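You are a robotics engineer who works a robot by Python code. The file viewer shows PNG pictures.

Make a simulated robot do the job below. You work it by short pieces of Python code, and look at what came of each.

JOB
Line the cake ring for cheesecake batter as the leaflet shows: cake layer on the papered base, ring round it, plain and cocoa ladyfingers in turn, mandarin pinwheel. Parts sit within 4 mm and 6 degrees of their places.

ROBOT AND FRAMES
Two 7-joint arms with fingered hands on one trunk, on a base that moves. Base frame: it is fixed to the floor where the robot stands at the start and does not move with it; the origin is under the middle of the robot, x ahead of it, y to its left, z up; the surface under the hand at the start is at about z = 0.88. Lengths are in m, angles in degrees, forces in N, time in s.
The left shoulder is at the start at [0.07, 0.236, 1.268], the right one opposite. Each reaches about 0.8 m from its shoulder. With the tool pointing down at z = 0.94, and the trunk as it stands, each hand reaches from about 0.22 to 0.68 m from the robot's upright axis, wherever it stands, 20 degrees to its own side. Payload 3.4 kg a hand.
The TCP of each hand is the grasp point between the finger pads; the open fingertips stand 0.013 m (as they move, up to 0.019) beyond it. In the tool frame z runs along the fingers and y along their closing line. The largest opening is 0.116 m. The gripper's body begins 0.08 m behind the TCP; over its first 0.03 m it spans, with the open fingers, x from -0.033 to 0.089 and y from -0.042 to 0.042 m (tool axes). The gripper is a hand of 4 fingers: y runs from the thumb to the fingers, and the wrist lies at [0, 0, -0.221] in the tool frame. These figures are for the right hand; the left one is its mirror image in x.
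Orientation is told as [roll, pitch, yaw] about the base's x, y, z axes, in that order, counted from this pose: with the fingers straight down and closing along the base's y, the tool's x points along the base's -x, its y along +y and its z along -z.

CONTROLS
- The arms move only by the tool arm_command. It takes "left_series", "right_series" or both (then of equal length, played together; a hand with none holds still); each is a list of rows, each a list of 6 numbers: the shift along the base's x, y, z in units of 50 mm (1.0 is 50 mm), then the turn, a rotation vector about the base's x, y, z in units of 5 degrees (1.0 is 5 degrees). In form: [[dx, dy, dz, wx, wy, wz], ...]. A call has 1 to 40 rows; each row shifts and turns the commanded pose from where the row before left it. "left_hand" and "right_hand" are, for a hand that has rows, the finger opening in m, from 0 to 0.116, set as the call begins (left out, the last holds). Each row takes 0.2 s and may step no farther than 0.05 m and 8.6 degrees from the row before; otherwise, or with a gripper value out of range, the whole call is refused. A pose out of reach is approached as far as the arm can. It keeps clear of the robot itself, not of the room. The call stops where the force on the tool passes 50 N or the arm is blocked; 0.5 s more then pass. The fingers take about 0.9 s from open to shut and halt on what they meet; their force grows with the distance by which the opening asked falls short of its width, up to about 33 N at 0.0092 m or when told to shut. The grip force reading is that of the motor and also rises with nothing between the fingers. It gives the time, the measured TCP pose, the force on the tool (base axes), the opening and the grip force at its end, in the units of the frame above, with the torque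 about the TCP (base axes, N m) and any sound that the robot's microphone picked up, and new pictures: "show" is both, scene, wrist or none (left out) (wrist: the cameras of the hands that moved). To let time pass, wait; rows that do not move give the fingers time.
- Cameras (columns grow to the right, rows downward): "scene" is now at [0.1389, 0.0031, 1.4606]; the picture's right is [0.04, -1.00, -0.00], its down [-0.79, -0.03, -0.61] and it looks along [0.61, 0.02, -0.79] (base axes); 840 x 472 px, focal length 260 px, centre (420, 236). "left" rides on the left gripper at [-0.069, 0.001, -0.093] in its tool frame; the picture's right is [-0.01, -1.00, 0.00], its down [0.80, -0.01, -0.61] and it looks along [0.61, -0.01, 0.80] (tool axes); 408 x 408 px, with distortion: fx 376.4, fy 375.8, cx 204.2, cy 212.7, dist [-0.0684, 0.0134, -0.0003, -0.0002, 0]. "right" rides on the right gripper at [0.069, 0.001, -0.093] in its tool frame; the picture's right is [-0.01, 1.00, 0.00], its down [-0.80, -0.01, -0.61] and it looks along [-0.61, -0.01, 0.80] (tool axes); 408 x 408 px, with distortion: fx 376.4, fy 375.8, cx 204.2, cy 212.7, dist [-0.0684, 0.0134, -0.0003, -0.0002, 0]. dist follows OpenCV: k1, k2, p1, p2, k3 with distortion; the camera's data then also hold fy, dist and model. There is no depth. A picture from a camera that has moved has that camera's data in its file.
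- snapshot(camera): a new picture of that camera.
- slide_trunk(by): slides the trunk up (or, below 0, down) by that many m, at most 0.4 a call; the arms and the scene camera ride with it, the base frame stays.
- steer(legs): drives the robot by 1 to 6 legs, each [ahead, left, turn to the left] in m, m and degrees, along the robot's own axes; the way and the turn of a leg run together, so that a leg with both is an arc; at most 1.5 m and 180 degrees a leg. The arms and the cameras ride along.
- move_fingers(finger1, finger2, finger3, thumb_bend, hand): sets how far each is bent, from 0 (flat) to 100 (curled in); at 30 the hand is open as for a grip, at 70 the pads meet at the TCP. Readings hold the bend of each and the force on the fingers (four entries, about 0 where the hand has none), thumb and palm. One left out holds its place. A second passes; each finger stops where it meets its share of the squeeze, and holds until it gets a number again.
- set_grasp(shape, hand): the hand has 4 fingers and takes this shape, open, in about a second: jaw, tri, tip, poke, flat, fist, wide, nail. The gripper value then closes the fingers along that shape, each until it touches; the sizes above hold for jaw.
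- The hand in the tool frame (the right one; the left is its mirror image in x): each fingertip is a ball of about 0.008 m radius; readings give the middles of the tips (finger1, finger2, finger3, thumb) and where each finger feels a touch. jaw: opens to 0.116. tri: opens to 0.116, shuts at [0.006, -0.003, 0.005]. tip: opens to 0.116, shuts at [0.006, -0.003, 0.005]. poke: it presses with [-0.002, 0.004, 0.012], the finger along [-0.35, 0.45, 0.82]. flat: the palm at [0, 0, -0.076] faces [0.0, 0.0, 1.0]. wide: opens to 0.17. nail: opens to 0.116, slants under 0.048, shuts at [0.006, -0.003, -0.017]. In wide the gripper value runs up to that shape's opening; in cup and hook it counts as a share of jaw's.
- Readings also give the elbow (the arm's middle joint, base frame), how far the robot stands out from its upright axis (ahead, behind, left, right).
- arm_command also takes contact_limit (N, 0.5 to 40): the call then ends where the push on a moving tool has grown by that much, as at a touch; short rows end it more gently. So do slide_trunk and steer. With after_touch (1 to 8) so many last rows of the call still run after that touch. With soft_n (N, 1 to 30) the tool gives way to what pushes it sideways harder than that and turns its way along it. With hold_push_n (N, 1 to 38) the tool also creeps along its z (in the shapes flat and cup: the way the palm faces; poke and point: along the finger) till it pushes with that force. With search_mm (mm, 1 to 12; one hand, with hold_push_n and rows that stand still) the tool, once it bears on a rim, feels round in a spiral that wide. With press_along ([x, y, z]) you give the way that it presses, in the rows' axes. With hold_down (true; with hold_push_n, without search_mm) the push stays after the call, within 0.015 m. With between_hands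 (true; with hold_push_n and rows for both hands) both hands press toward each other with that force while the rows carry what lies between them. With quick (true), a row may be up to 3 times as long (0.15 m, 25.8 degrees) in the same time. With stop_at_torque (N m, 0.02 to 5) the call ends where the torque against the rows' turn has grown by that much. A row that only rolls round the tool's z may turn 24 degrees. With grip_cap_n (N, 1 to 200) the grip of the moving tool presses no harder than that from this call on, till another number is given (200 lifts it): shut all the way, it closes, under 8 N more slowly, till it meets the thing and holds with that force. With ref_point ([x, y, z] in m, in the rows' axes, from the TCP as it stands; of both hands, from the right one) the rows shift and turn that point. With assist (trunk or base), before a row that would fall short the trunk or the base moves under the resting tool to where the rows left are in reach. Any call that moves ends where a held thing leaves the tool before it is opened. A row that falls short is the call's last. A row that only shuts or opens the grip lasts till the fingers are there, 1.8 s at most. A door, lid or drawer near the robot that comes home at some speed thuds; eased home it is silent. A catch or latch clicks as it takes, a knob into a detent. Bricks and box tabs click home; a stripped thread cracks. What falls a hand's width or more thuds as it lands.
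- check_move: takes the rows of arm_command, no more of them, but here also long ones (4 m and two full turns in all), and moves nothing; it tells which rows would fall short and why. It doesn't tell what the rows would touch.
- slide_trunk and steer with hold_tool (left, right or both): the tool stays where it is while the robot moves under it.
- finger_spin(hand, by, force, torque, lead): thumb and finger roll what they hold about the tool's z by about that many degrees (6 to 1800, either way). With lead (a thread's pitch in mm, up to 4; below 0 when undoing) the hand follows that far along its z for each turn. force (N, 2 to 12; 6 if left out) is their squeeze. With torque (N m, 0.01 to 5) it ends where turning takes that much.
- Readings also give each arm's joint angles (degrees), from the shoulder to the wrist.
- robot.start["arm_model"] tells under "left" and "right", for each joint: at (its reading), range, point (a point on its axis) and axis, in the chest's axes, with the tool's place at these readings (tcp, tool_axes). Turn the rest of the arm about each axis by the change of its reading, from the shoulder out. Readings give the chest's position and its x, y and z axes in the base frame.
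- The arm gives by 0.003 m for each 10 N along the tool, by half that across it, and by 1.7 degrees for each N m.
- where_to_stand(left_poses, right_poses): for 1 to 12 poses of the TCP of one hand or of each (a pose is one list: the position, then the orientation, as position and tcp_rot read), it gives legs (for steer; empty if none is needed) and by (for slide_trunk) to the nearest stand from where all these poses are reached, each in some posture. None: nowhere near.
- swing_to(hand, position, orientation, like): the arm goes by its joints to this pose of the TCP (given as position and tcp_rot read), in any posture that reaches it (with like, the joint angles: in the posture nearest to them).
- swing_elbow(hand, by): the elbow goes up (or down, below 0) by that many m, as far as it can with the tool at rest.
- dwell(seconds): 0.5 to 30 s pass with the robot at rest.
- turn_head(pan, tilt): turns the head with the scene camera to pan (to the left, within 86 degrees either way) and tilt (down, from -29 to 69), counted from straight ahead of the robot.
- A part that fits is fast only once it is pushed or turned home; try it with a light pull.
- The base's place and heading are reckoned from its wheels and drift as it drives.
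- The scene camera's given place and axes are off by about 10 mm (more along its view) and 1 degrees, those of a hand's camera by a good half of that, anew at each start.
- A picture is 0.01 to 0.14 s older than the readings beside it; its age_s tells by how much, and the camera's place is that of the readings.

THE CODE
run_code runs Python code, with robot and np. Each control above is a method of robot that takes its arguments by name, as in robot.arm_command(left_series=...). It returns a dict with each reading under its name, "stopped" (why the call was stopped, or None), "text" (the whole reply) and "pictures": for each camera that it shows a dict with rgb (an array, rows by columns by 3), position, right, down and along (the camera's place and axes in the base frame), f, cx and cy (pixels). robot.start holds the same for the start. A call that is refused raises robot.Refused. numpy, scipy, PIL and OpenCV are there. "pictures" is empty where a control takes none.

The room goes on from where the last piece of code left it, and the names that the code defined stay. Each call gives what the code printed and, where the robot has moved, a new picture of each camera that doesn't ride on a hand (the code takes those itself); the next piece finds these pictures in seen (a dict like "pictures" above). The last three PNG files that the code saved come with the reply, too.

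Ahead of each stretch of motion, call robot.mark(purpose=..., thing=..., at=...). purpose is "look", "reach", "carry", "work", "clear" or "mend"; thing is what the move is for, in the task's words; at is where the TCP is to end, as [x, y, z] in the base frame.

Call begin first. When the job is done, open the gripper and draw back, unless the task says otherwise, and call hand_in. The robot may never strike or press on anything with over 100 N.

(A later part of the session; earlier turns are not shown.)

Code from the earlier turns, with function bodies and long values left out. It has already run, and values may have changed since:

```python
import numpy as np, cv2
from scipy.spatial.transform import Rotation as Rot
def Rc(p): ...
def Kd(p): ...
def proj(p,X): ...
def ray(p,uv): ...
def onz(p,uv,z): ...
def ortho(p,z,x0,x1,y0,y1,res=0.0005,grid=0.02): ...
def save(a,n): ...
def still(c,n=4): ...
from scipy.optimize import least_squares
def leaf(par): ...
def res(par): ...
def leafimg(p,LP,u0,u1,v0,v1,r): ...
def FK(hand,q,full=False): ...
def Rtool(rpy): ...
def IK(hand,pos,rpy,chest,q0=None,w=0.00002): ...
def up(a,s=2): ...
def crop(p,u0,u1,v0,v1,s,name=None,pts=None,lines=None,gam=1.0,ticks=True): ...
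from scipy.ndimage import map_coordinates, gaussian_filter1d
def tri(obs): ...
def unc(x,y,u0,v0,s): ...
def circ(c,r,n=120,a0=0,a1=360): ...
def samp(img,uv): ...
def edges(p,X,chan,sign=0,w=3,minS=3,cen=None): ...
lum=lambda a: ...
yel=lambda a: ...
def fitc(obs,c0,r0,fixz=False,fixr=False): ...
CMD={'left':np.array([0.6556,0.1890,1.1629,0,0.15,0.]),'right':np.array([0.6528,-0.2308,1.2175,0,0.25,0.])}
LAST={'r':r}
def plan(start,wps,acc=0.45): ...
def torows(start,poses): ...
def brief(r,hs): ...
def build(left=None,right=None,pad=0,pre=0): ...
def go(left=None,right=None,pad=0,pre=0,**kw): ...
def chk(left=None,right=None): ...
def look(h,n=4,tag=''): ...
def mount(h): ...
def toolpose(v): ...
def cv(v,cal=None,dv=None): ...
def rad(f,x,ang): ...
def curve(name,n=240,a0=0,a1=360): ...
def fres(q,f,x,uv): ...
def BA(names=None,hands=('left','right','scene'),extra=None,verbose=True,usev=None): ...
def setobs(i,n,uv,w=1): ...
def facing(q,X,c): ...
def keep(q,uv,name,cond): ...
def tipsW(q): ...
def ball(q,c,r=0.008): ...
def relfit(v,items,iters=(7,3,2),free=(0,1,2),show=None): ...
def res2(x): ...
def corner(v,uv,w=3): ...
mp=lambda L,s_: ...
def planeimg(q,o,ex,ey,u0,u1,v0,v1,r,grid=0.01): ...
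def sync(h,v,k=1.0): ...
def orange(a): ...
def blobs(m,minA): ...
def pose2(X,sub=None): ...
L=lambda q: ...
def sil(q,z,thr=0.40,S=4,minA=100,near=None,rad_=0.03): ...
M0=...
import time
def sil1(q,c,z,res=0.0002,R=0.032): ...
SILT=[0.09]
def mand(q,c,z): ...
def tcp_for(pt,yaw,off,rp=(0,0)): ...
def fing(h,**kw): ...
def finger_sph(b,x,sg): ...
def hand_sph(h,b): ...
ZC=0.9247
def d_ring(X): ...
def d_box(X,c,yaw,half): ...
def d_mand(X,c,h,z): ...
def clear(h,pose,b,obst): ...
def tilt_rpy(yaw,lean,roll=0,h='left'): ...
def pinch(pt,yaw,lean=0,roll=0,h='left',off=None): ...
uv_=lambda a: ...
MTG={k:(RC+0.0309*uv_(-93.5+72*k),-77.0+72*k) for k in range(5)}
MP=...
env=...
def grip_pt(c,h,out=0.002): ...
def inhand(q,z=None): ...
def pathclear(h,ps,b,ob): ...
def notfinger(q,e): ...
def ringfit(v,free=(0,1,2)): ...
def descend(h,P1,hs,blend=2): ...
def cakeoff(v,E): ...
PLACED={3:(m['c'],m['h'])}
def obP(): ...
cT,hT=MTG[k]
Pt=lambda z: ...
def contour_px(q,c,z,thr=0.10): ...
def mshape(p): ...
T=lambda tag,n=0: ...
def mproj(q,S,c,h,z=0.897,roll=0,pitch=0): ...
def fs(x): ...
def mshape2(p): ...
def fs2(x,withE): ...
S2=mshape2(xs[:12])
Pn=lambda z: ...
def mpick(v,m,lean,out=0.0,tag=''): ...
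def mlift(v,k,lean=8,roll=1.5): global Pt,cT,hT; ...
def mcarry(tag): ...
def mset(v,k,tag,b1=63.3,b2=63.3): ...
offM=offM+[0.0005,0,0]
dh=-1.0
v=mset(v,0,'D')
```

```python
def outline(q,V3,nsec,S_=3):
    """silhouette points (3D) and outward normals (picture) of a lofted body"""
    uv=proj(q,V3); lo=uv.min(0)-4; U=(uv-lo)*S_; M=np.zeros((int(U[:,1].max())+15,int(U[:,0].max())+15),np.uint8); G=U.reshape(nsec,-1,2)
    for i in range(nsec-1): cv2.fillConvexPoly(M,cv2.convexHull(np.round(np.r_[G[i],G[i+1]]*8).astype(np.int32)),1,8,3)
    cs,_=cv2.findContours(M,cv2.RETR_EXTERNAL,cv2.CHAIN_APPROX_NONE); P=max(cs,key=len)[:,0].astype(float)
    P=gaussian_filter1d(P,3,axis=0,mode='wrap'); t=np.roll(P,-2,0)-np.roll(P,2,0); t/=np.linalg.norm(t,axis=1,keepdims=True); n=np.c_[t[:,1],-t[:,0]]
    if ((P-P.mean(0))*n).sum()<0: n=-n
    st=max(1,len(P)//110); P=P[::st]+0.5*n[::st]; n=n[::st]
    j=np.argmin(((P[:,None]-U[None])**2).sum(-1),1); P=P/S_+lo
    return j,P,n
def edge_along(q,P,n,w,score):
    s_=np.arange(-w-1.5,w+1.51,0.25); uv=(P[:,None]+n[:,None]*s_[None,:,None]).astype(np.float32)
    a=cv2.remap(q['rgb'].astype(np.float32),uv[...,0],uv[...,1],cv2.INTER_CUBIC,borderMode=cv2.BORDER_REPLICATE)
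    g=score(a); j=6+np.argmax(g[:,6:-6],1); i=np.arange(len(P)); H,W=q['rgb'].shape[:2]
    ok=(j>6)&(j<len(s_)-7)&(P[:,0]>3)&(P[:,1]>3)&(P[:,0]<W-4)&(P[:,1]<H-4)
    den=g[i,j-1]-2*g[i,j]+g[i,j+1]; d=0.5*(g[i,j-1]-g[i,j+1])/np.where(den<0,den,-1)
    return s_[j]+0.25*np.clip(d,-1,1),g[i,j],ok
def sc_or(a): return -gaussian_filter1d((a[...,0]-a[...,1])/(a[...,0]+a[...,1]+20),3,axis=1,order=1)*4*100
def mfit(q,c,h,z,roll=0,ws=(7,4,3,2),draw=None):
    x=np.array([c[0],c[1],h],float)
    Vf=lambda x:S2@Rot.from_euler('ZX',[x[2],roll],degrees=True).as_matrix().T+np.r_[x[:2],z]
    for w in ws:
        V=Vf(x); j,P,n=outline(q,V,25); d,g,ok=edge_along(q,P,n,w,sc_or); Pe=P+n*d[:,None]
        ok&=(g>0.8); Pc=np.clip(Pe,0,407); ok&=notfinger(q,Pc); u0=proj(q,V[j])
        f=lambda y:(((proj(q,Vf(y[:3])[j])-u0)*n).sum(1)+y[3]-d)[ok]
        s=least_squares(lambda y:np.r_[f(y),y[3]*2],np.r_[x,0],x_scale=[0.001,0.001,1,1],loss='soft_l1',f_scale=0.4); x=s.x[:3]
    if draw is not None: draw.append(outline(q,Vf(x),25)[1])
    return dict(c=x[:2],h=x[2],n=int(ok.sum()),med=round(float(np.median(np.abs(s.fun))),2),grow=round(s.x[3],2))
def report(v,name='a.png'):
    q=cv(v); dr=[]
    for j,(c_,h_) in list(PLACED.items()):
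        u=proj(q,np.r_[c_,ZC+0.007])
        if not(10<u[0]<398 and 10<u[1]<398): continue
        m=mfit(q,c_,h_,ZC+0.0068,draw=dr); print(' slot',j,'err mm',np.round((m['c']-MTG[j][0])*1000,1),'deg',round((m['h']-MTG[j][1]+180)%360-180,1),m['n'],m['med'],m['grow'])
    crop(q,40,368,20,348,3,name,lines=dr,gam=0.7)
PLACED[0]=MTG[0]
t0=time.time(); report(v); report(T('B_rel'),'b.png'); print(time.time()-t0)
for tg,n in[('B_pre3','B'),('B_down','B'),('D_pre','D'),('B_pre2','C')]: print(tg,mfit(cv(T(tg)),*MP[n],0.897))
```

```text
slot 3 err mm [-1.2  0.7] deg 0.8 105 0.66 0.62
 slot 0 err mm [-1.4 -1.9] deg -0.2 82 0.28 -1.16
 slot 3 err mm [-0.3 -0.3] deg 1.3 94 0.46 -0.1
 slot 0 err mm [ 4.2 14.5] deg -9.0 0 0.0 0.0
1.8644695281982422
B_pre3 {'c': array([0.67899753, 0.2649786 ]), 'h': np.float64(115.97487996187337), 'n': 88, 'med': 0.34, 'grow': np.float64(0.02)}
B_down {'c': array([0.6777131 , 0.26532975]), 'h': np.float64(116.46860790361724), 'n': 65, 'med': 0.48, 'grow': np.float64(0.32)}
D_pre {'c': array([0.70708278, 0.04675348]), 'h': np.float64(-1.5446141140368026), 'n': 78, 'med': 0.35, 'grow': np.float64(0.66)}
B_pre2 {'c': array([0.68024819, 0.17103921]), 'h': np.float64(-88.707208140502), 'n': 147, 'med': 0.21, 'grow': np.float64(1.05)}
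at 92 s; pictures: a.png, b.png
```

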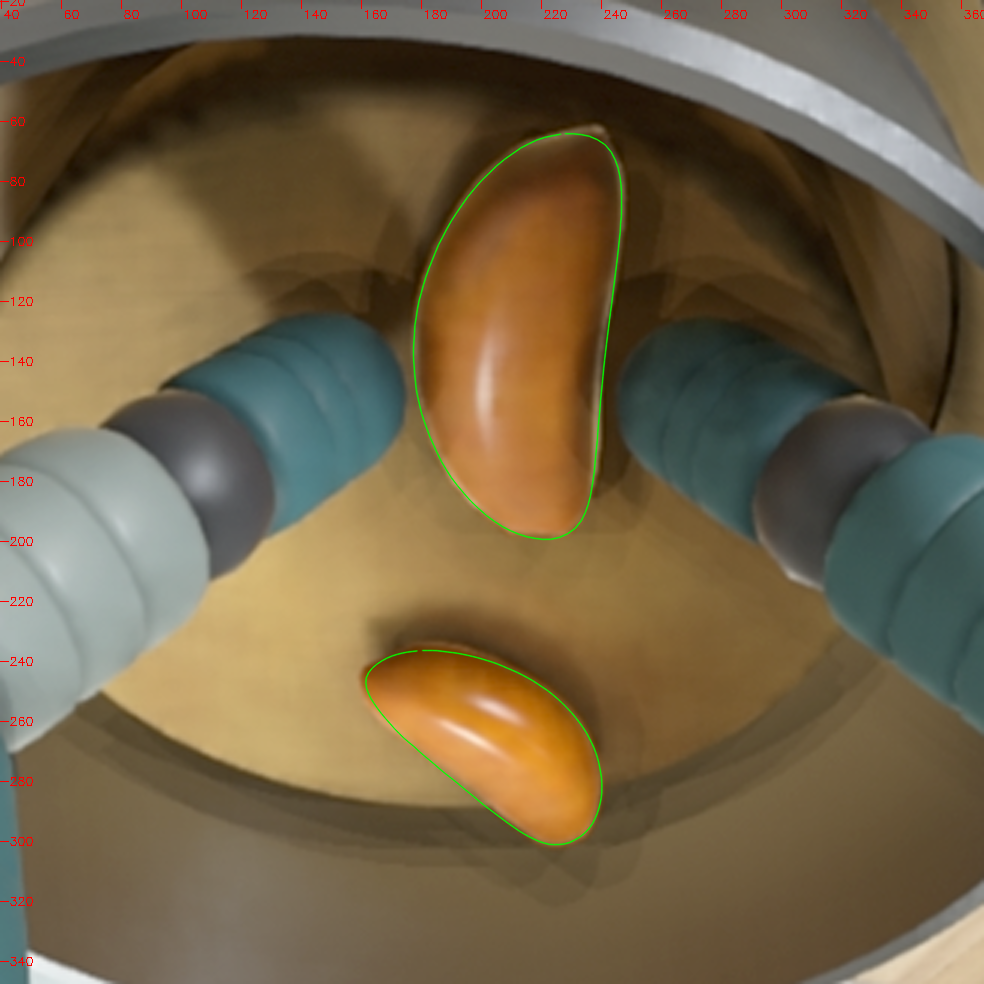

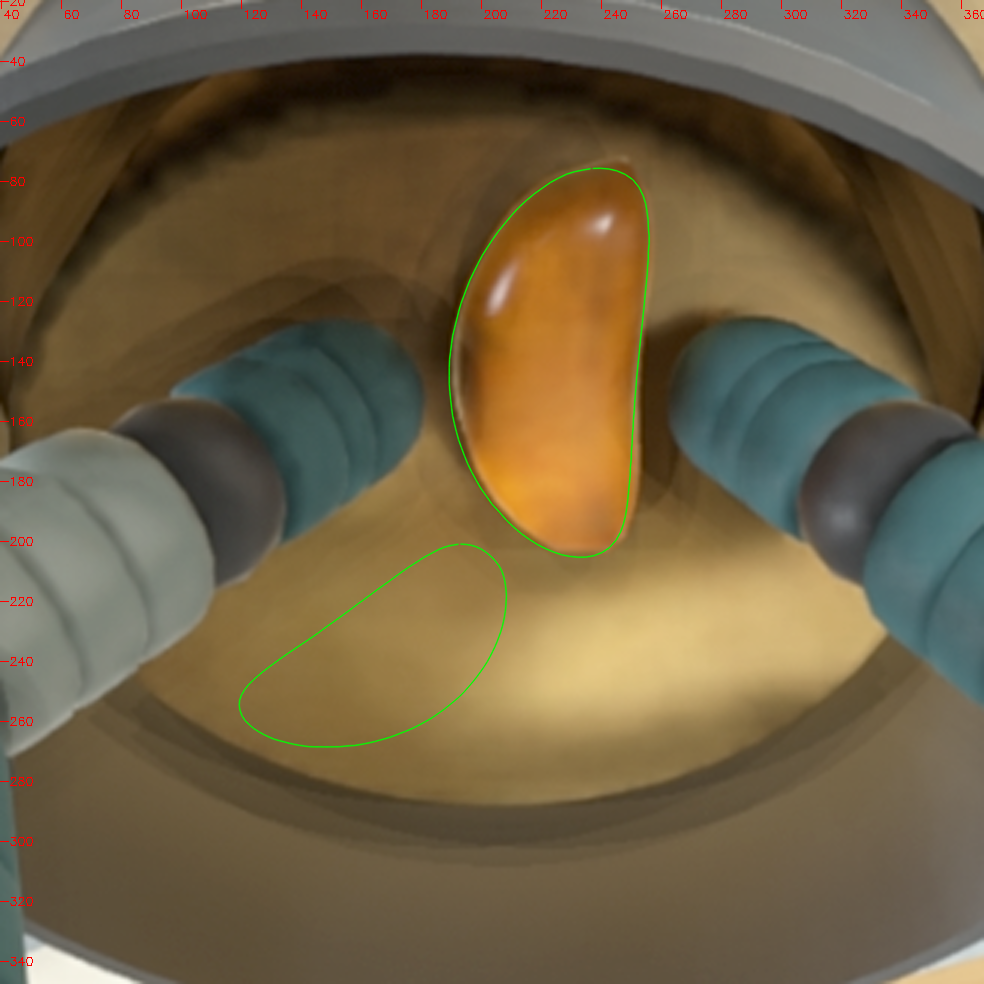

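```python
PLACED[0]=(MTG[0][0]+[-0.0014,-0.0019],MTG[0][1]); PLACED[3]=(MTG[3][0]+[-0.0005,0.0002],MTG[3][1]+1.3)
for out in[0,0.0015,0.003]: print(out,clear('left',pinch(np.r_[MTG[4][0]+out*uv_(-149)+0.001*uv_(-59),ZC+0.0095],-149,8,1.5),[63.5,0,0,63.3],obP()))
def mgo(c,h,lean,tag,zt=0.985):
    Pn=lambda z:pinch(np.r_[c,z],h,lean)
    P=CMD['left'].copy()
    W=[(P+[0,0,0.014,0,0,0],0.012,0),(P+[0,0,0.052,0,0,0],0.025,0.02),(Pn(zt),0.04,0.025),(Pn(0.922),0.025)]
    print(pathclear('left',plan(P,W)[2:],[63,0,0,63],env),clear('left',Pn(0.899),[63,0,0,63],env))
    robot.mark(purpose="reach",thing="mandarin",at=[float(x) for x in Pn(0.9)[:3]])
    r=go(left=W)
    v=look('left',tag=tag+'_pre'); q=cv(v); SILT[0]=0.12
    m=mand(q,c,0.897); print({k:m[k] for k in m if k!='im'})
    dr=[]; m2=mfit(q,m['c'],m['h'],0.897,draw=dr); print(m2)
    crop(q,0,408,0,408,2.5,'a.png',lines=dr); return v,m
v,m=mgo(np.array([0.6798,0.172])+0.0015*uv_(-88.6),-88.6,8,'C')
```

```text
0 [(-0.4, 'f1', 'm0'), (4.0, 'f2', 'ring'), (4.6, 'th', 'ring'), (12.3, 'th', 'm3')]
0.0015 [(1.0, 'f1', 'm0'), (3.9, 'th', 'ring'), (4.0, 'f2', 'ring'), (13.4, 'f3', 'ring')]
0.003 [(2.4, 'f1', 'm0'), (3.1, 'th', 'ring'), (3.9, 'f2', 'ring'), (13.4, 'f3', 'ring')]
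(23.2, 'f1', 'ring', 2) [(29.8, 'th', 'ring'), (40.0, 'cam', 'ring'), (46.0, 'f3', 'ring'), (49.0, 'palm', 'ring')]
rows 10 t 95.2 stopped None
  left [0.6816, 0.1883, 0.929] [-0.1, 8.3, -88.4] cmd [0.6794, 0.1884, 0.9296, 0.0, 8.0, -88.6] F [-0.2, 0.6, 0.1] gap 0.0209 grip 0.0 q [80.8, 29.3, -96.9, 73.0, -100.3, 82.7, -132.7]
   ["left joints allow a turn about the tool's z of: [40.0, -310.0]"]
{'c': array([0.68043513, 0.17237039]), 'h': np.float64(-89.70571558810767), 'sz': array([0.04408022, 0.01843982]), 'bd': np.float64(0.10471996806109705), 'cut': np.False_, 'view': np.float64(29.92753534462616)}
{'c': array([0.68088755, 0.17197941]), 'h': np.float64(-89.43369277173534), 'n': 107, 'med': 0.58, 'grow': np.float64(-0.28)}
at 95 s; pictures: scene, a.png
```

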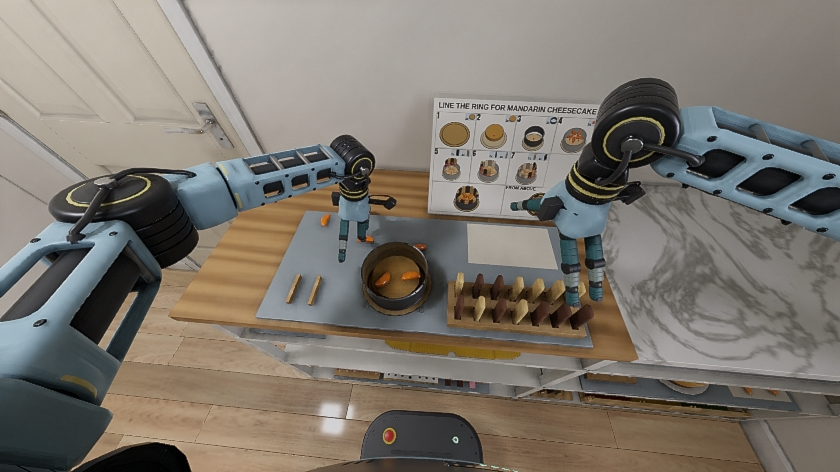

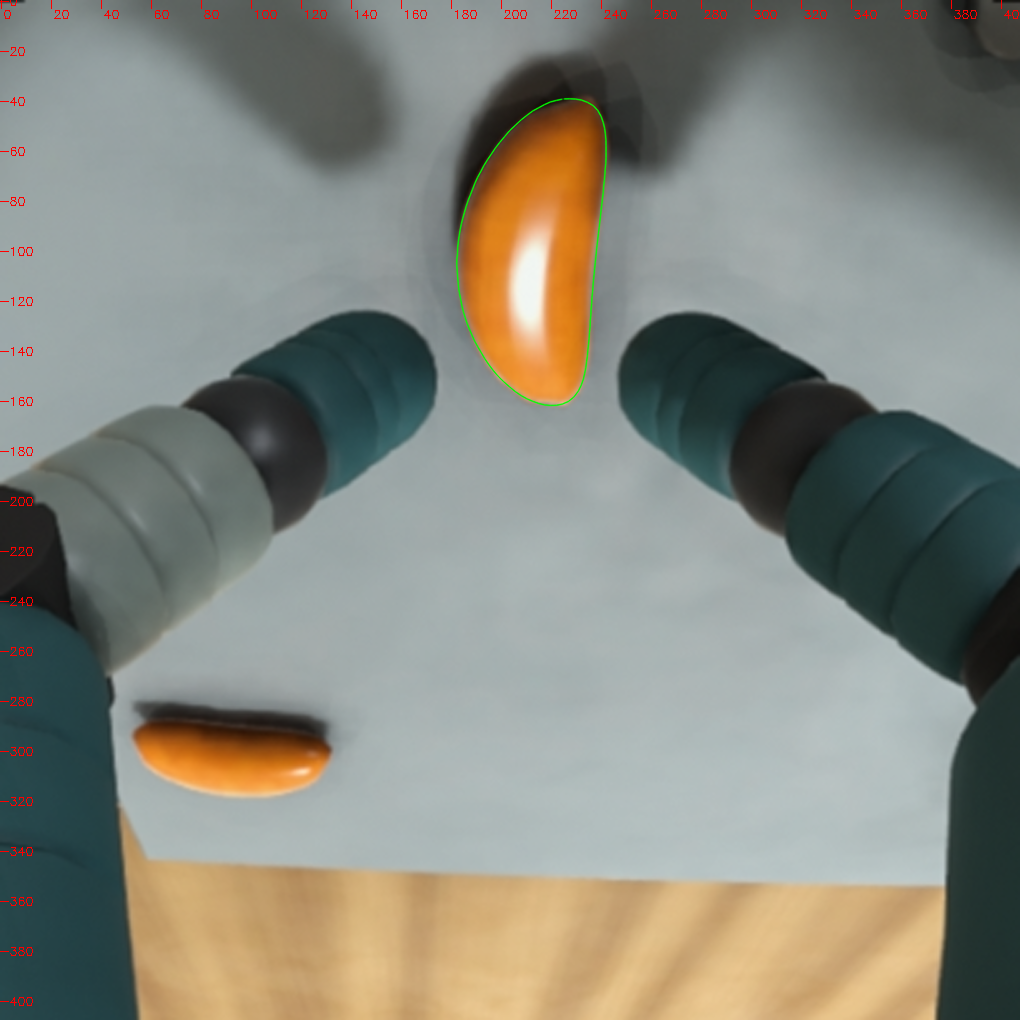

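```python
ma=mand(cv(v),M0['A'],0.897); print('A',{k:ma[k] for k in ma if k!='im'}); MP['A']=(ma['c'],ma['h'])
v,offM,dh=mpick(v,m,8,0.0012,'C')
cT,hT=MTG[4][0],-149.0
Pt=lambda z:pinch(np.r_[cT,z],hT-dh,8,1.5,off=offM)
Pg=CMD['left'].copy(); Pa=Pg.copy(); Pa[2]=0.989
ps,a=build(left=[(Pa,0.03,0.025),(Pt(0.983),0.04,0.018),(Pt(0.932),0.018)]); print(robot.check_move(**a)['text'])
```

```text
A {'c': array([0.74313763, 0.29877005]), 'h': np.float64(-8.694389479988223), 'sz': array([0.0450821 , 0.01228343]), 'bd': np.float64(0.1383723527394492), 'cut': np.False_, 'view': np.float64(60.68280299559821)}
sync left [ 1.7  0.2 -0.1] [-0.08  0.34  0.18]
rows 9 t 97.6 stopped stopped in row 9 (left hand): the force on the tool changed by as much as was asked; the commanded pose now lies on the row's line, as far along as the tool got
  left [0.6806, 0.1897, 0.9079] [0.1, 7.8, -89.8] cmd [0.6806, 0.1897, 0.9079, 0.1, 7.8, -89.8] F [-0.1, 0.1, 0.8] gap 0.0218 grip 0.3 q [78.6, 28.8, -97.6, 71.5, -101.4, 79.8, -134.3]
   ["left joints allow a turn about the tool's z of: [30.0, -310.0]", "stopped in row 9 (left hand): the force on the tool changed by as much as was asked; the commanded pose now lies on the row's line, as far along as the tool got"]
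t 98.6 None pos [0.6815, 0.1883, 0.9061] F [-0.3, -0.1, 0.2] bend [65.0, 0.0, 0.0, 65.0] ff [3.1, 0.0, 0.1, 0.0, 2.7, 0.1] gap 0.0136 grip 3.0 
   tips [[-0.0185, 0.0155, 0.0037], [0.0195, 0.0921, -0.0106], [0.0182, -0.0958, -0.0147], [-0.0194, -0.0127, 0.0036]] touch [[-0.018, 0.0105, 0.0042], None, None, [-0.0193, -0.0071, 0.0059]]
[[0.69645643 0.16992803 0.90052491]
 [0.66825897 0.16894999 0.90044273]]
inhand [-0.01681714  0.00020837  0.00745712] 1.390952228507274 [0.04569784 0.01703793]
every row is in reach
left fingertips at the last pose, as now bent (base frame): [[0.536, 0.054, 0.934], [0.603, 0.006, 0.956], [0.511, 0.17, 0.955], [0.521, 0.079, 0.934]]
at 99 s; pictures: scene, a.png
```

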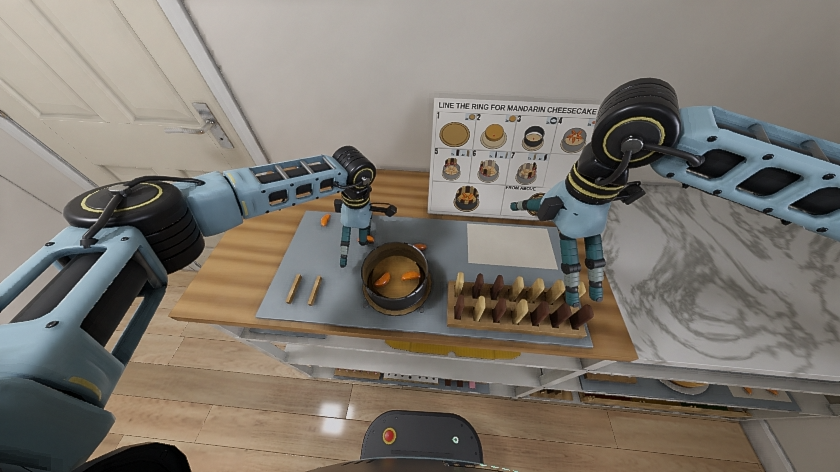

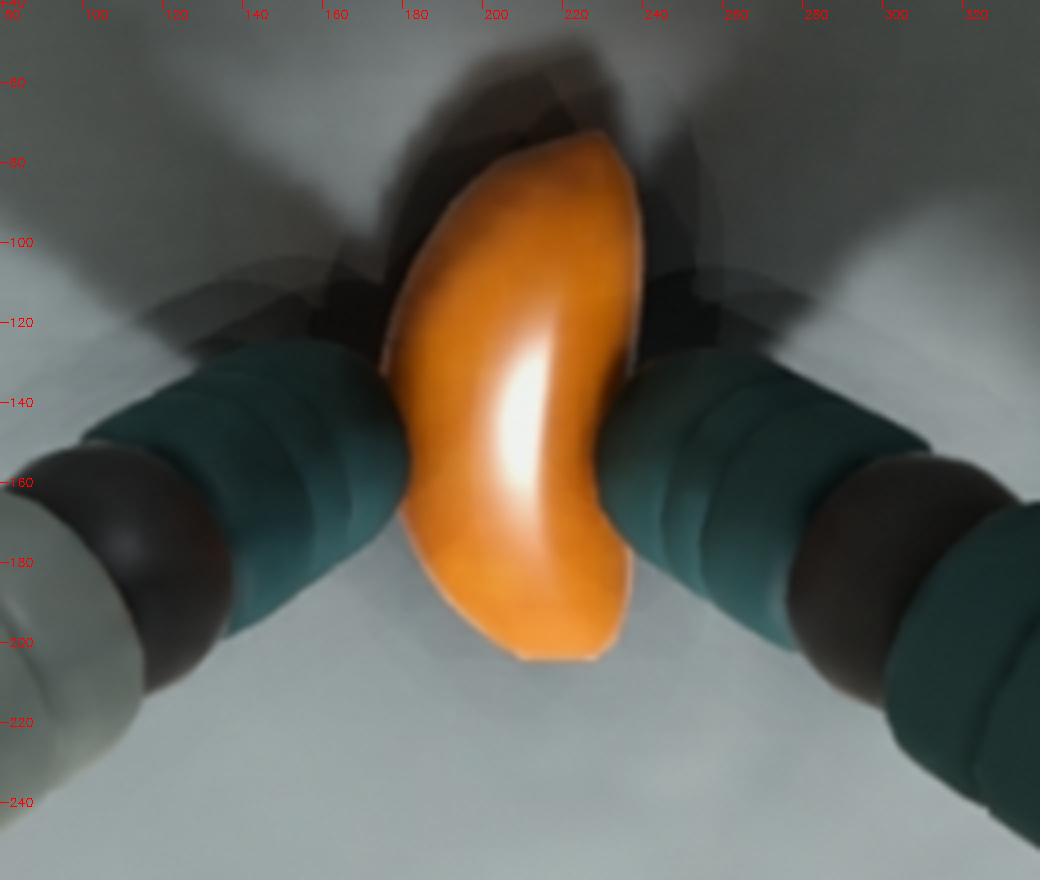

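```python
def mcarry2(v,k,tag,lean=8,roll=1.0):
    global cT,hT,Pt
    sync('left',v,0.7); cT,hT=MTG[k]; hT=hT+360*np.round((CMD['left'][5]-hT)/360)
    Pt=lambda z:pinch(np.r_[cT,z],hT-dh,lean,roll,off=offM)
    print('place clearance',clear('left',Pt(ZC+0.007),[63.5,0,0,63.3],obP()))
    robot.mark(purpose="carry",thing="mandarin",at=[float(x) for x in Pt(ZC+0.007)[:3]])
    Pg=CMD['left'].copy(); Pa=Pg.copy(); Pa[2]=0.989; Pa[3:]+=(Pt(0.98)[3:]-Pg[3:])*0.2
    W=[(Pg+[0,0,0.012,0,0,0],0.007,0),(Pa,0.028,0.025),(Pt(0.983),0.04,0.018),(Pt(0.943),0.018)]
    pc_=pathclear('left',plan(CMD['left'],W),[65,0,0,65],env); print(pc_); assert pc_[0]>3
    r=go(left=W)
    print([r.get('left_'+k) for k in['finger_gap','bend','fingertips','finger forces','touch']])
    v=look('left',tag=tag+'_over'); E=ringfit(v); q=cv(v); print('cake',cakeoff(v,E))
    X=q['T']+q['RT']@offM; dr=[]; m2=mfit(q,X[:2],hT,X[2],draw=dr); print(m2)
    o2=q['RT'].T@(np.r_[m2['c'],X[2]]-q['T']); d2=(m2['h']-np.degrees(np.arctan2(-q['RT'][1,0],-q['RT'][0,0]))+180)%360-180
    print('then',offM,dh,'now',o2,d2,'off target',np.round(X[:2]-cT,4))
    crop(q,0,408,0,408,2.5,'a.png',lines=[proj(q,curve(k_)) for k_ in['C','R','skirt']]+dr,gam=0.7)
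    report(v,'b.png')
    return v,o2,d2
v,o2,d2=mcarry2(v,4,'C')
```

```text
sync left [ 0.3 -2.  -1.2] [ 0.02  0.02 -0.04]
place clearance [(2.4, 'f1', 'm0'), (2.9, 'f2', 'ring'), (3.2, 'th', 'ring'), (13.8, 'f3', 'ring')]
(10.2, 'th', 'ring', 12)
rows 13 t 101.8 stopped None
  left [0.5438, 0.0784, 0.9532] [0.8, 7.9, -150.3] cmd [0.544, 0.0779, 0.9527, 1.0, 8.0, -150.391] F [0.5, 0.1, 0.7] gap 0.0129 grip 2.3 q [83.5, 32.3, -100.3, 113.1, -108.5, 81.8, -156.8]
   ["left joints allow a turn about the tool's z of: [10.0, -350.0]"]
[0.0129, [65.0, 0.0, 0.0, 65.0], [[-0.0185, 0.0155, 0.0037], [0.0195, 0.0921, -0.0106], [0.0182, -0.0958, -0.0147], [-0.0183, -0.0116, 0.0029]], [2.5, 0.0, 0.2, 0.0, 2.3, 0.0], [[-0.0174, 0.0105, 0.0059], None, None, [-0.0195, -0.0055, 0.0059]]]
dv [-1.24  0.4  -0.93] n [165, 175, 54] med 0.31
cake [-0.2  -0.11]
{'c': array([0.52860208, 0.06947034]), 'h': np.float64(-147.14783363938375), 'n': 40, 'med': 0.3, 'grow': np.float64(-1.03)}
then [-0.01681714  0.00020837  0.00745712] 1.390952228507274 now [-0.01723173  0.00096266  0.00741002] 3.175827069356245 off target [-0.002   0.0005]
 slot 3 err mm [-0.7  0.1] deg 6.2 45 0.27 -1.37
 slot 0 err mm [-0.5 -1.7] deg -1.7 34 0.21 1.48
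at 102 s; pictures: scene, a.png, b.png
```

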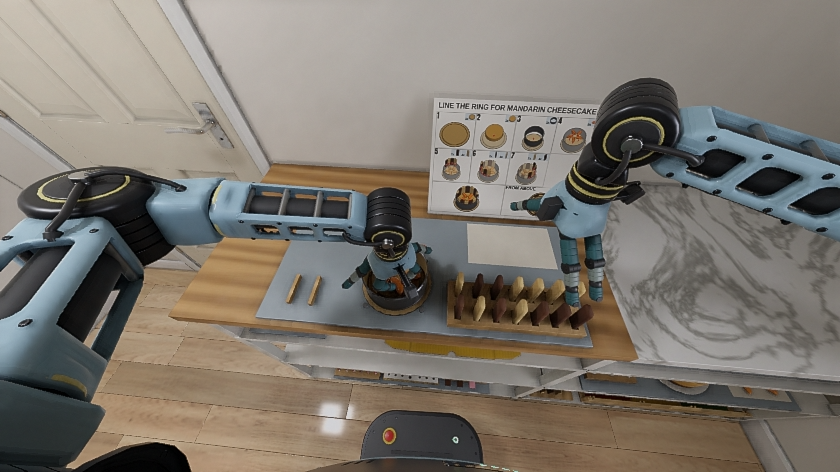

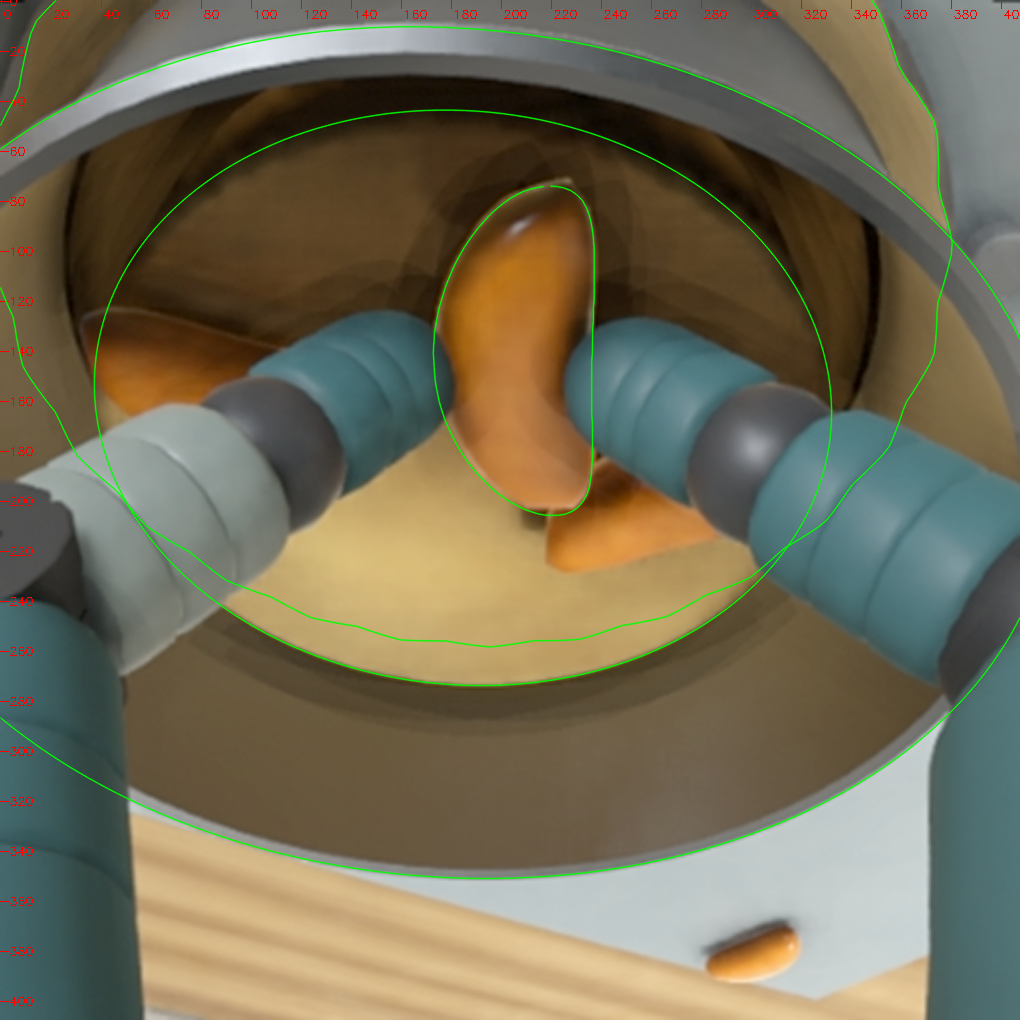

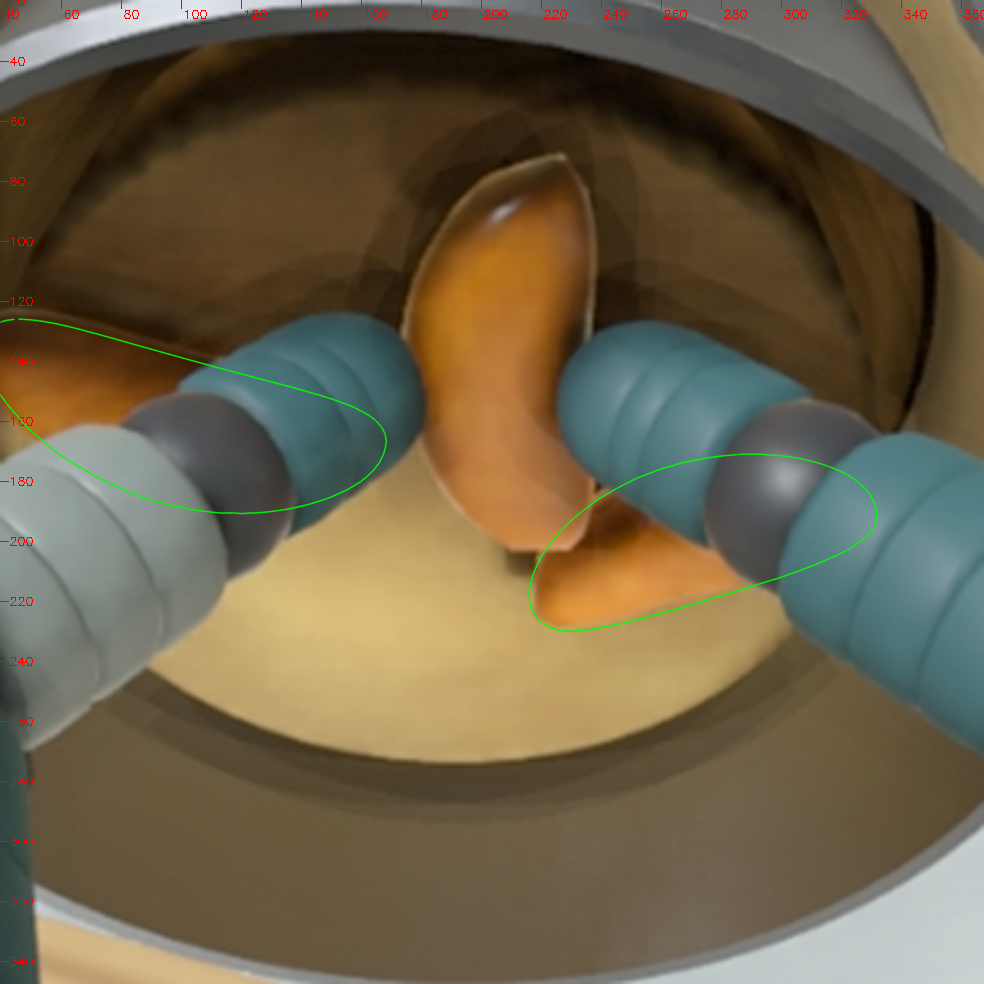

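```python
def mset(v,k,tag,b1=63.3,b2=63.3):
    sync('left',v,1.0)
    r=go(left=descend('left',Pt(ZC+0.0068),[0.0078,0.0042,0.0018,0.0004,-0.0006]),contact_limit=2.0)
    print([r.get('left_'+k_) for k_ in['finger_gap','finger forces','touch']])
    robot.mark(purpose="clear",thing="mandarin",at=[float(x) for x in CMD['left'][:3]+[0,0,0.05]])
    r=fing('left',finger1=b1,thumb_bend=b2)
    v=look('left',tag=tag+'_rel'); E=ringfit(v); q=cv(v); print('cake',cakeoff(v,E))
    PLACED[k]=MTG[k]; report(v)
    sync('left',v,1.0); return v
offM=np.array([-0.0171,0.0007,0.0074]); dh=2.3
v=mset(v,4,'C',63.8,63.3)
```

```text
sync left [-2.   0.5 -0.8] [-0.19 -0.06  0.07]
rows 5 t 103.0 stopped None
  left [0.5458, 0.0787, 0.9426] [1.1, 8.3, -151.4] cmd [0.5441, 0.0782, 0.9406, 1.0, 8.0, -151.3] F [-0.2, 0.5, 1.3] gap 0.0129 grip 3.0 q [82.6, 32.0, -101.3, 112.5, -110.2, 80.5, -157.6]
   ["left joints allow a turn about the tool's z of: [10.0, -360.0]"]
[0.0129, [3.3, 0.1, 0.0, 0.0, 2.7, 0.0], [[-0.0176, 0.0093, 0.006], None, None, [-0.0194, -0.0054, 0.0066]]]
t 104.0 None pos [0.5449, 0.0774, 0.9405] F [0.4, -0.4, -0.3] bend [63.0, 0.0, 0.0, 63.0] ff [0.3, 0.1, 0.0, 0.1, 0.1, 0.1] gap 0.018 grip 0.1 
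   tips [[-0.019, 0.0191, 0.0032], [0.0195, 0.0921, -0.0106], [0.0182, -0.0958, -0.0147], [-0.0191, -0.0153, 0.0031]] touch None
dv [-0.09  1.11 -0.79] n [151, 191, 44] med 0.33
cake [-0.33 -0.05]
 slot 3 err mm [-1.2  0.3] deg 6.2 56 0.28 -0.56
 slot 0 err mm [-1.4 -1.7] deg -0.1 48 0.3 0.14
 slot 4 err mm [0.7 1.2] deg 3.0 82 0.35 -0.26
sync left [0.4 0.4 0.1] [ 0.12  0.33 -0.09]
at 104 s; pictures: scene, a.png
```

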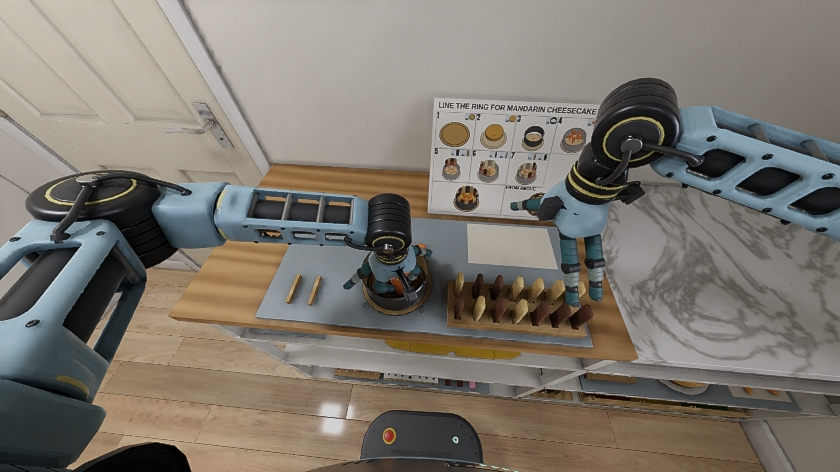

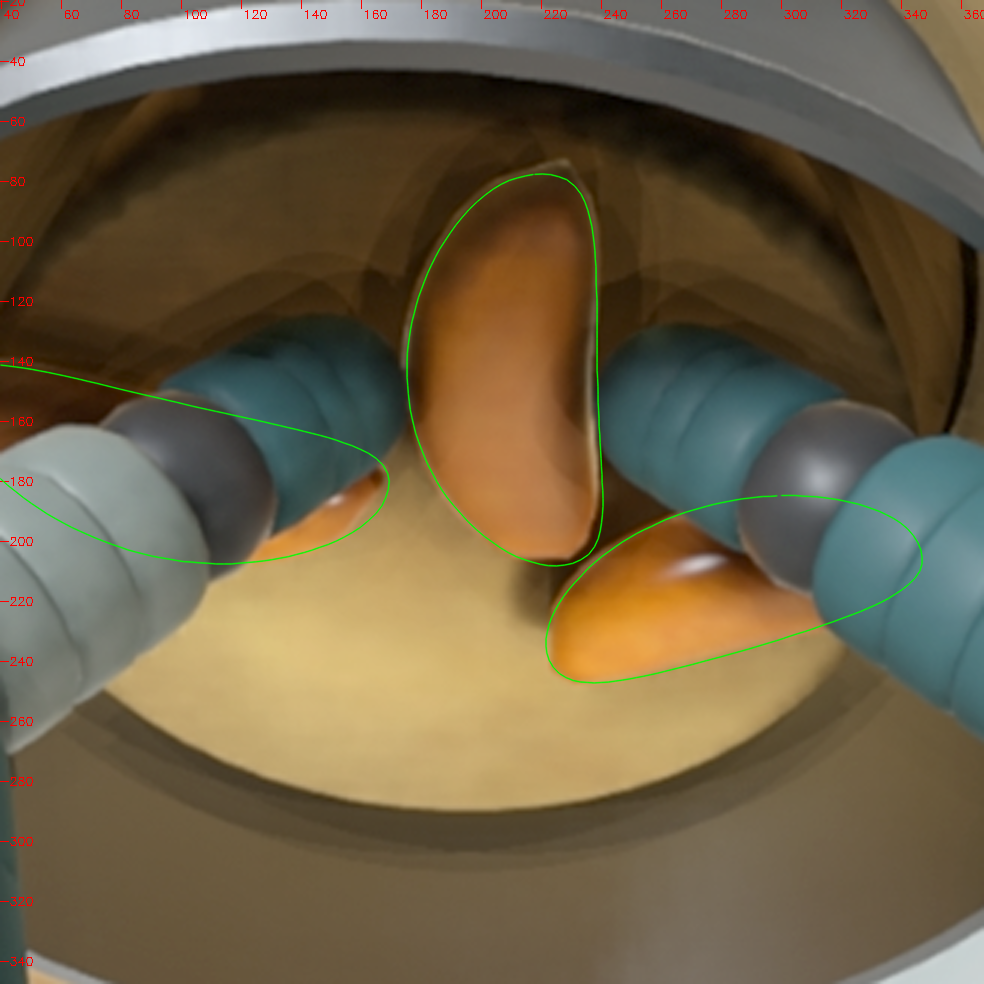

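```python
PLACED[4]=(MTG[4][0]+[0.0007,0.0012],MTG[4][1]+3)
def mgo(c,h,lean,tag,zt=0.985,test=False):
    Pn=lambda z:pinch(np.r_[c,z],h,lean)
    P=CMD['left'].copy()
    W=[(P+[0,0,0.014,0,0,0],0.008,0),(P+[0,0,0.052,0,0,0],0.025,0.02),(Pn(zt),0.04,0.025),(Pn(0.922),0.025)]
    print(pathclear('left',plan(P,W)[2:],[63,0,0,63],env),clear('left',Pn(0.899),[63,0,0,63],env))
    ps,a=build(left=W+[(Pn(0.897),0.02)]); t=robot.check_move(**a)['text']; print(t); assert t.startswith('every row')
    robot.mark(purpose="reach",thing="mandarin",at=[float(x) for x in Pn(0.9)[:3]])
    r=go(left=W,pre=1)
    v=look('left',tag=tag+'_pre'); q=cv(v); SILT[0]=0.12
    m=mand(q,c,0.897); print({k:m[k] for k in m if k!='im'})
    dr=[]; m2=mfit(q,m['c'],m['h'],0.897,draw=dr); print(m2)
    crop(q,0,408,0,408,2.5,'a.png',lines=dr); return v,m
v,m=mgo(np.array([0.7432,0.2985]),-5,4,'A',0.97)
```

```text
(15.2, 'th', 'ring', 7) [(108.4, 'f3', 'ring'), (165.7, 'palm', 'ring'), (169.3, 'th', 'ring'), (208.3, 'f2', 'ring')]
every row is in reach
left fingertips at the last pose, as now bent (base frame): [[0.745, 0.317, 0.898], [0.715, 0.394, 0.916], [0.699, 0.206, 0.919], [0.742, 0.284, 0.899]]
rows 24 t 109.5 stopped None
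  left [0.7243, 0.2992, 0.929] [-0.1, 3.9, -5.1] cmd [0.7249, 0.3001, 0.9283, 0.0, 4.0, -5.0] F [0.1, -0.1, 0.5] gap 0.021 grip 0.0 q [78.0, 31.4, -90.1, 47.2, -92.5, 82.0, -79.0]
   ["left joints allow a turn about the tool's z of: [90.0, -250.0]"]
{'c': array([0.7416565 , 0.29796483]), 'h': np.float64(-7.653120456928061), 'sz': array([0.04484575, 0.01870794]), 'bd': np.float64(0.10650517878716072), 'cut': np.False_, 'view': np.float64(26.181575057485375)}
{'c': array([0.74195498, 0.29821575]), 'h': np.float64(-7.9460205961023505), 'n': 97, 'med': 0.47, 'grow': np.float64(0.55)}
at 109 s; pictures: scene, a.png
```

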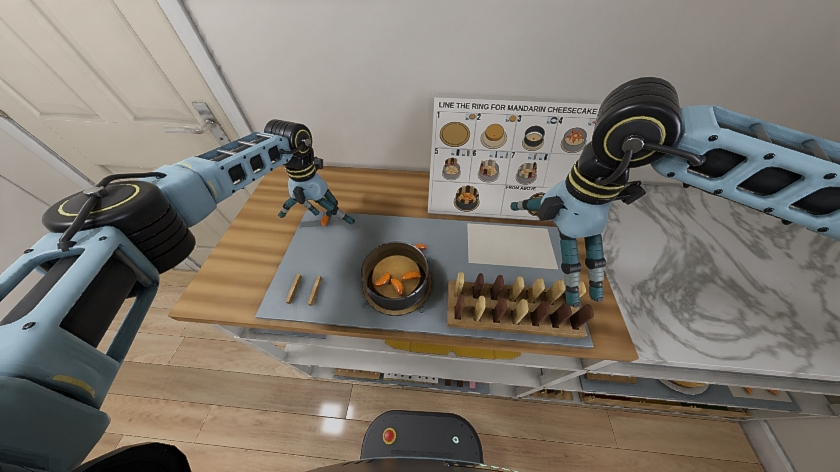

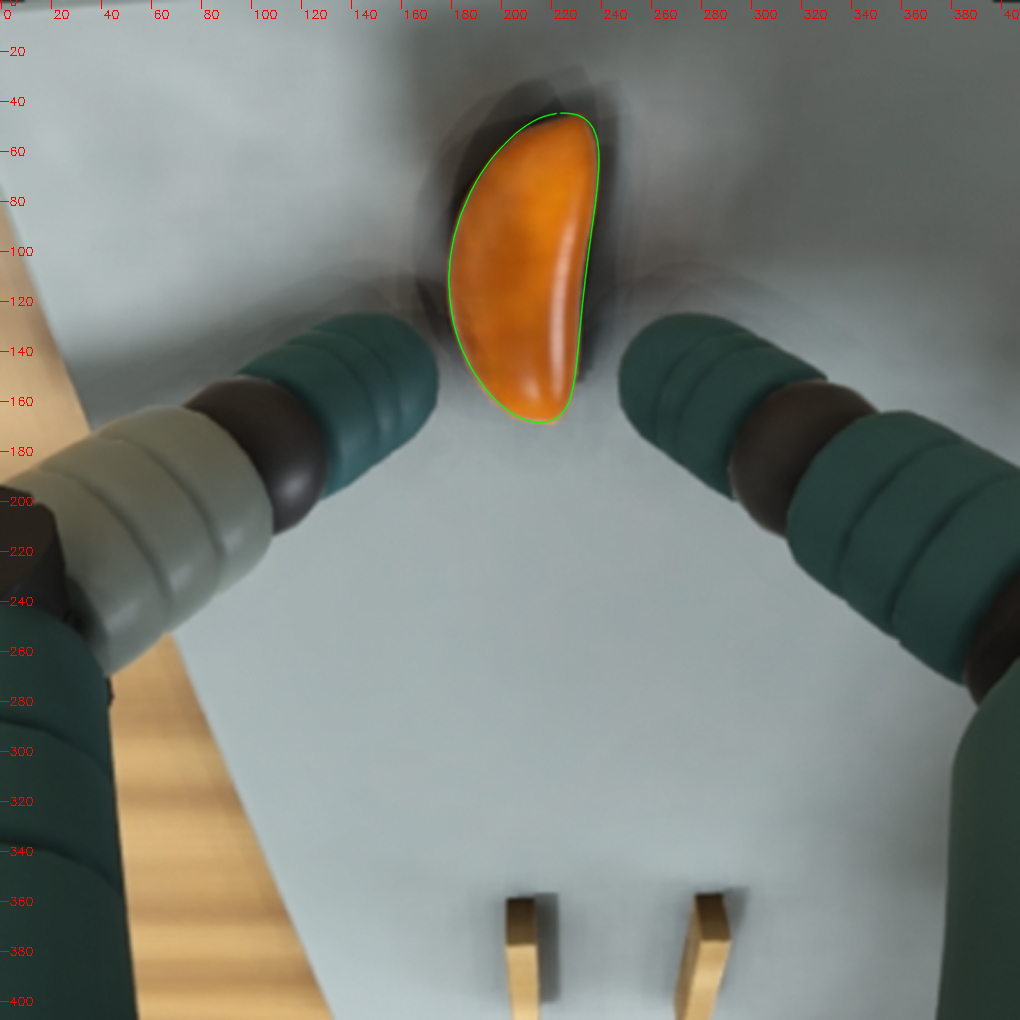

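```python
v,offM,dh=mpick(v,m,7,0.0008,'A')
```

```text
sync left [ 0.1 -0.8  0.2] [-0.09 -0.1  -0.08]
rows 9 t 111.8 stopped stopped in row 9 (left hand): the force on the tool changed by as much as was asked; the commanded pose now lies on the row's line, as far along as the tool got
  left [0.7268, 0.3027, 0.9066] [0.1, 6.7, -7.6] cmd [0.7268, 0.3027, 0.9066, 0.1, 6.7, -7.6] F [0.8, -0.1, 1.5] gap 0.0215 grip 0.5 q [76.2, 23.8, -90.4, 33.0, -91.8, 82.8, -88.1]
   ["left joints allow a turn about the tool's z of: [80.0, -260.0]", "stopped in row 9 (left hand): the force on the tool changed by as much as was asked; the commanded pose now lies on the row's line, as far along as the tool got"]
t 113.8 None pos [0.7257, 0.3007, 0.9065] F [-0.1, -0.2, 0.5] bend [65.0, 0.0, 0.0, 65.0] ff [1.4, 0.0, 0.0, 0.0, 2.1, 0.0] gap 0.0153 grip 1.9 
   tips [[-0.0199, 0.0147, 0.0048], [0.0195, 0.0921, -0.0106], [0.0182, -0.0958, -0.0147], [-0.0191, -0.0146, 0.0046]] touch [[-0.0185, 0.008, 0.0058], None, None, [-0.0201, -0.012, 0.0098]]
[[0.74675686 0.31295823 0.89923779]
 [0.74211068 0.28401839 0.89949984]]
inhand [-0.01665743 -0.0011826   0.00742221] 1.2614233664335188 [0.04709836 0.01690018]
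at 114 s; pictures: scene, a.png
```

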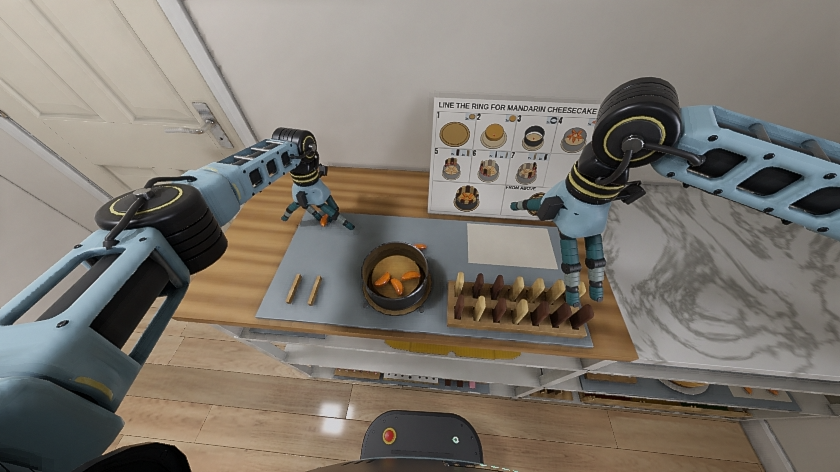

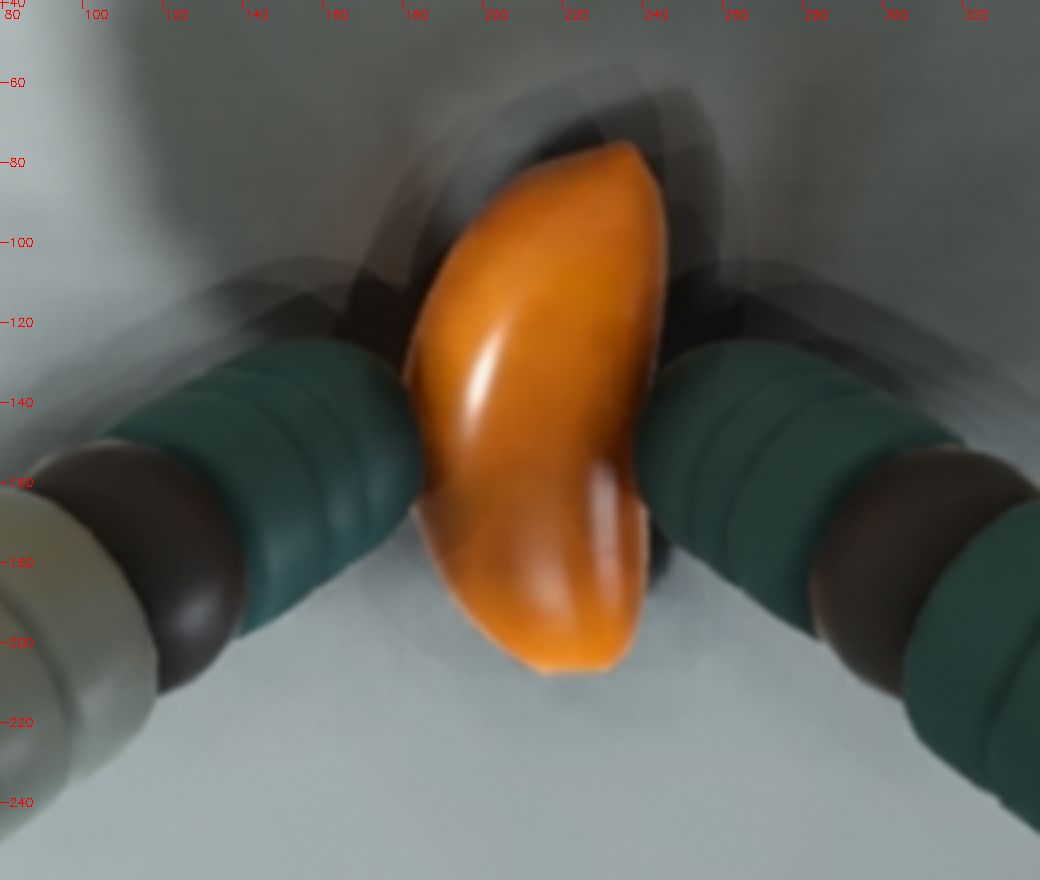

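```python
v=mlift(v,1,7,1.5)
```

```text
sync left [-1.  -1.8 -0.3] [-0.04  0.08 -0.01]
place clearance [(3.9, 'f2', 'ring'), (3.9, 'th', 'ring'), (12.2, 'f3', 'ring'), (14.5, 'f1', 'ring')]
rows 2 t 114.6 stopped None
  left [0.7267, 0.3039, 0.9151] [0.1, 7.0, -7.7] cmd [0.7261, 0.3015, 0.9164, 0.0727, 6.757, -7.6047] F [0.4, -0.4, -0.8] gap 0.0151 grip 0.7 q [77.1, 25.5, -90.4, 36.3, -91.9, 83.8, -86.6]
   ["left joints allow a turn about the tool's z of: [80.0, -260.0]"]
0.0153 [0.0151, [65.0, 0.0, 0.0, 65.0], [[-0.0199, 0.0147, 0.0048], [0.0195, 0.0921, -0.0106], [0.0182, -0.0958, -0.0147], [-0.0191, -0.0146, 0.0046]], [1.2, 0.1, 0.1, 0.1, 1.1, 0.0], [[-0.0184, 0.008, 0.0062], None, None, [-0.0185, -0.009, 0.0084]]]
at 115 s; pictures: scene, a.png
```

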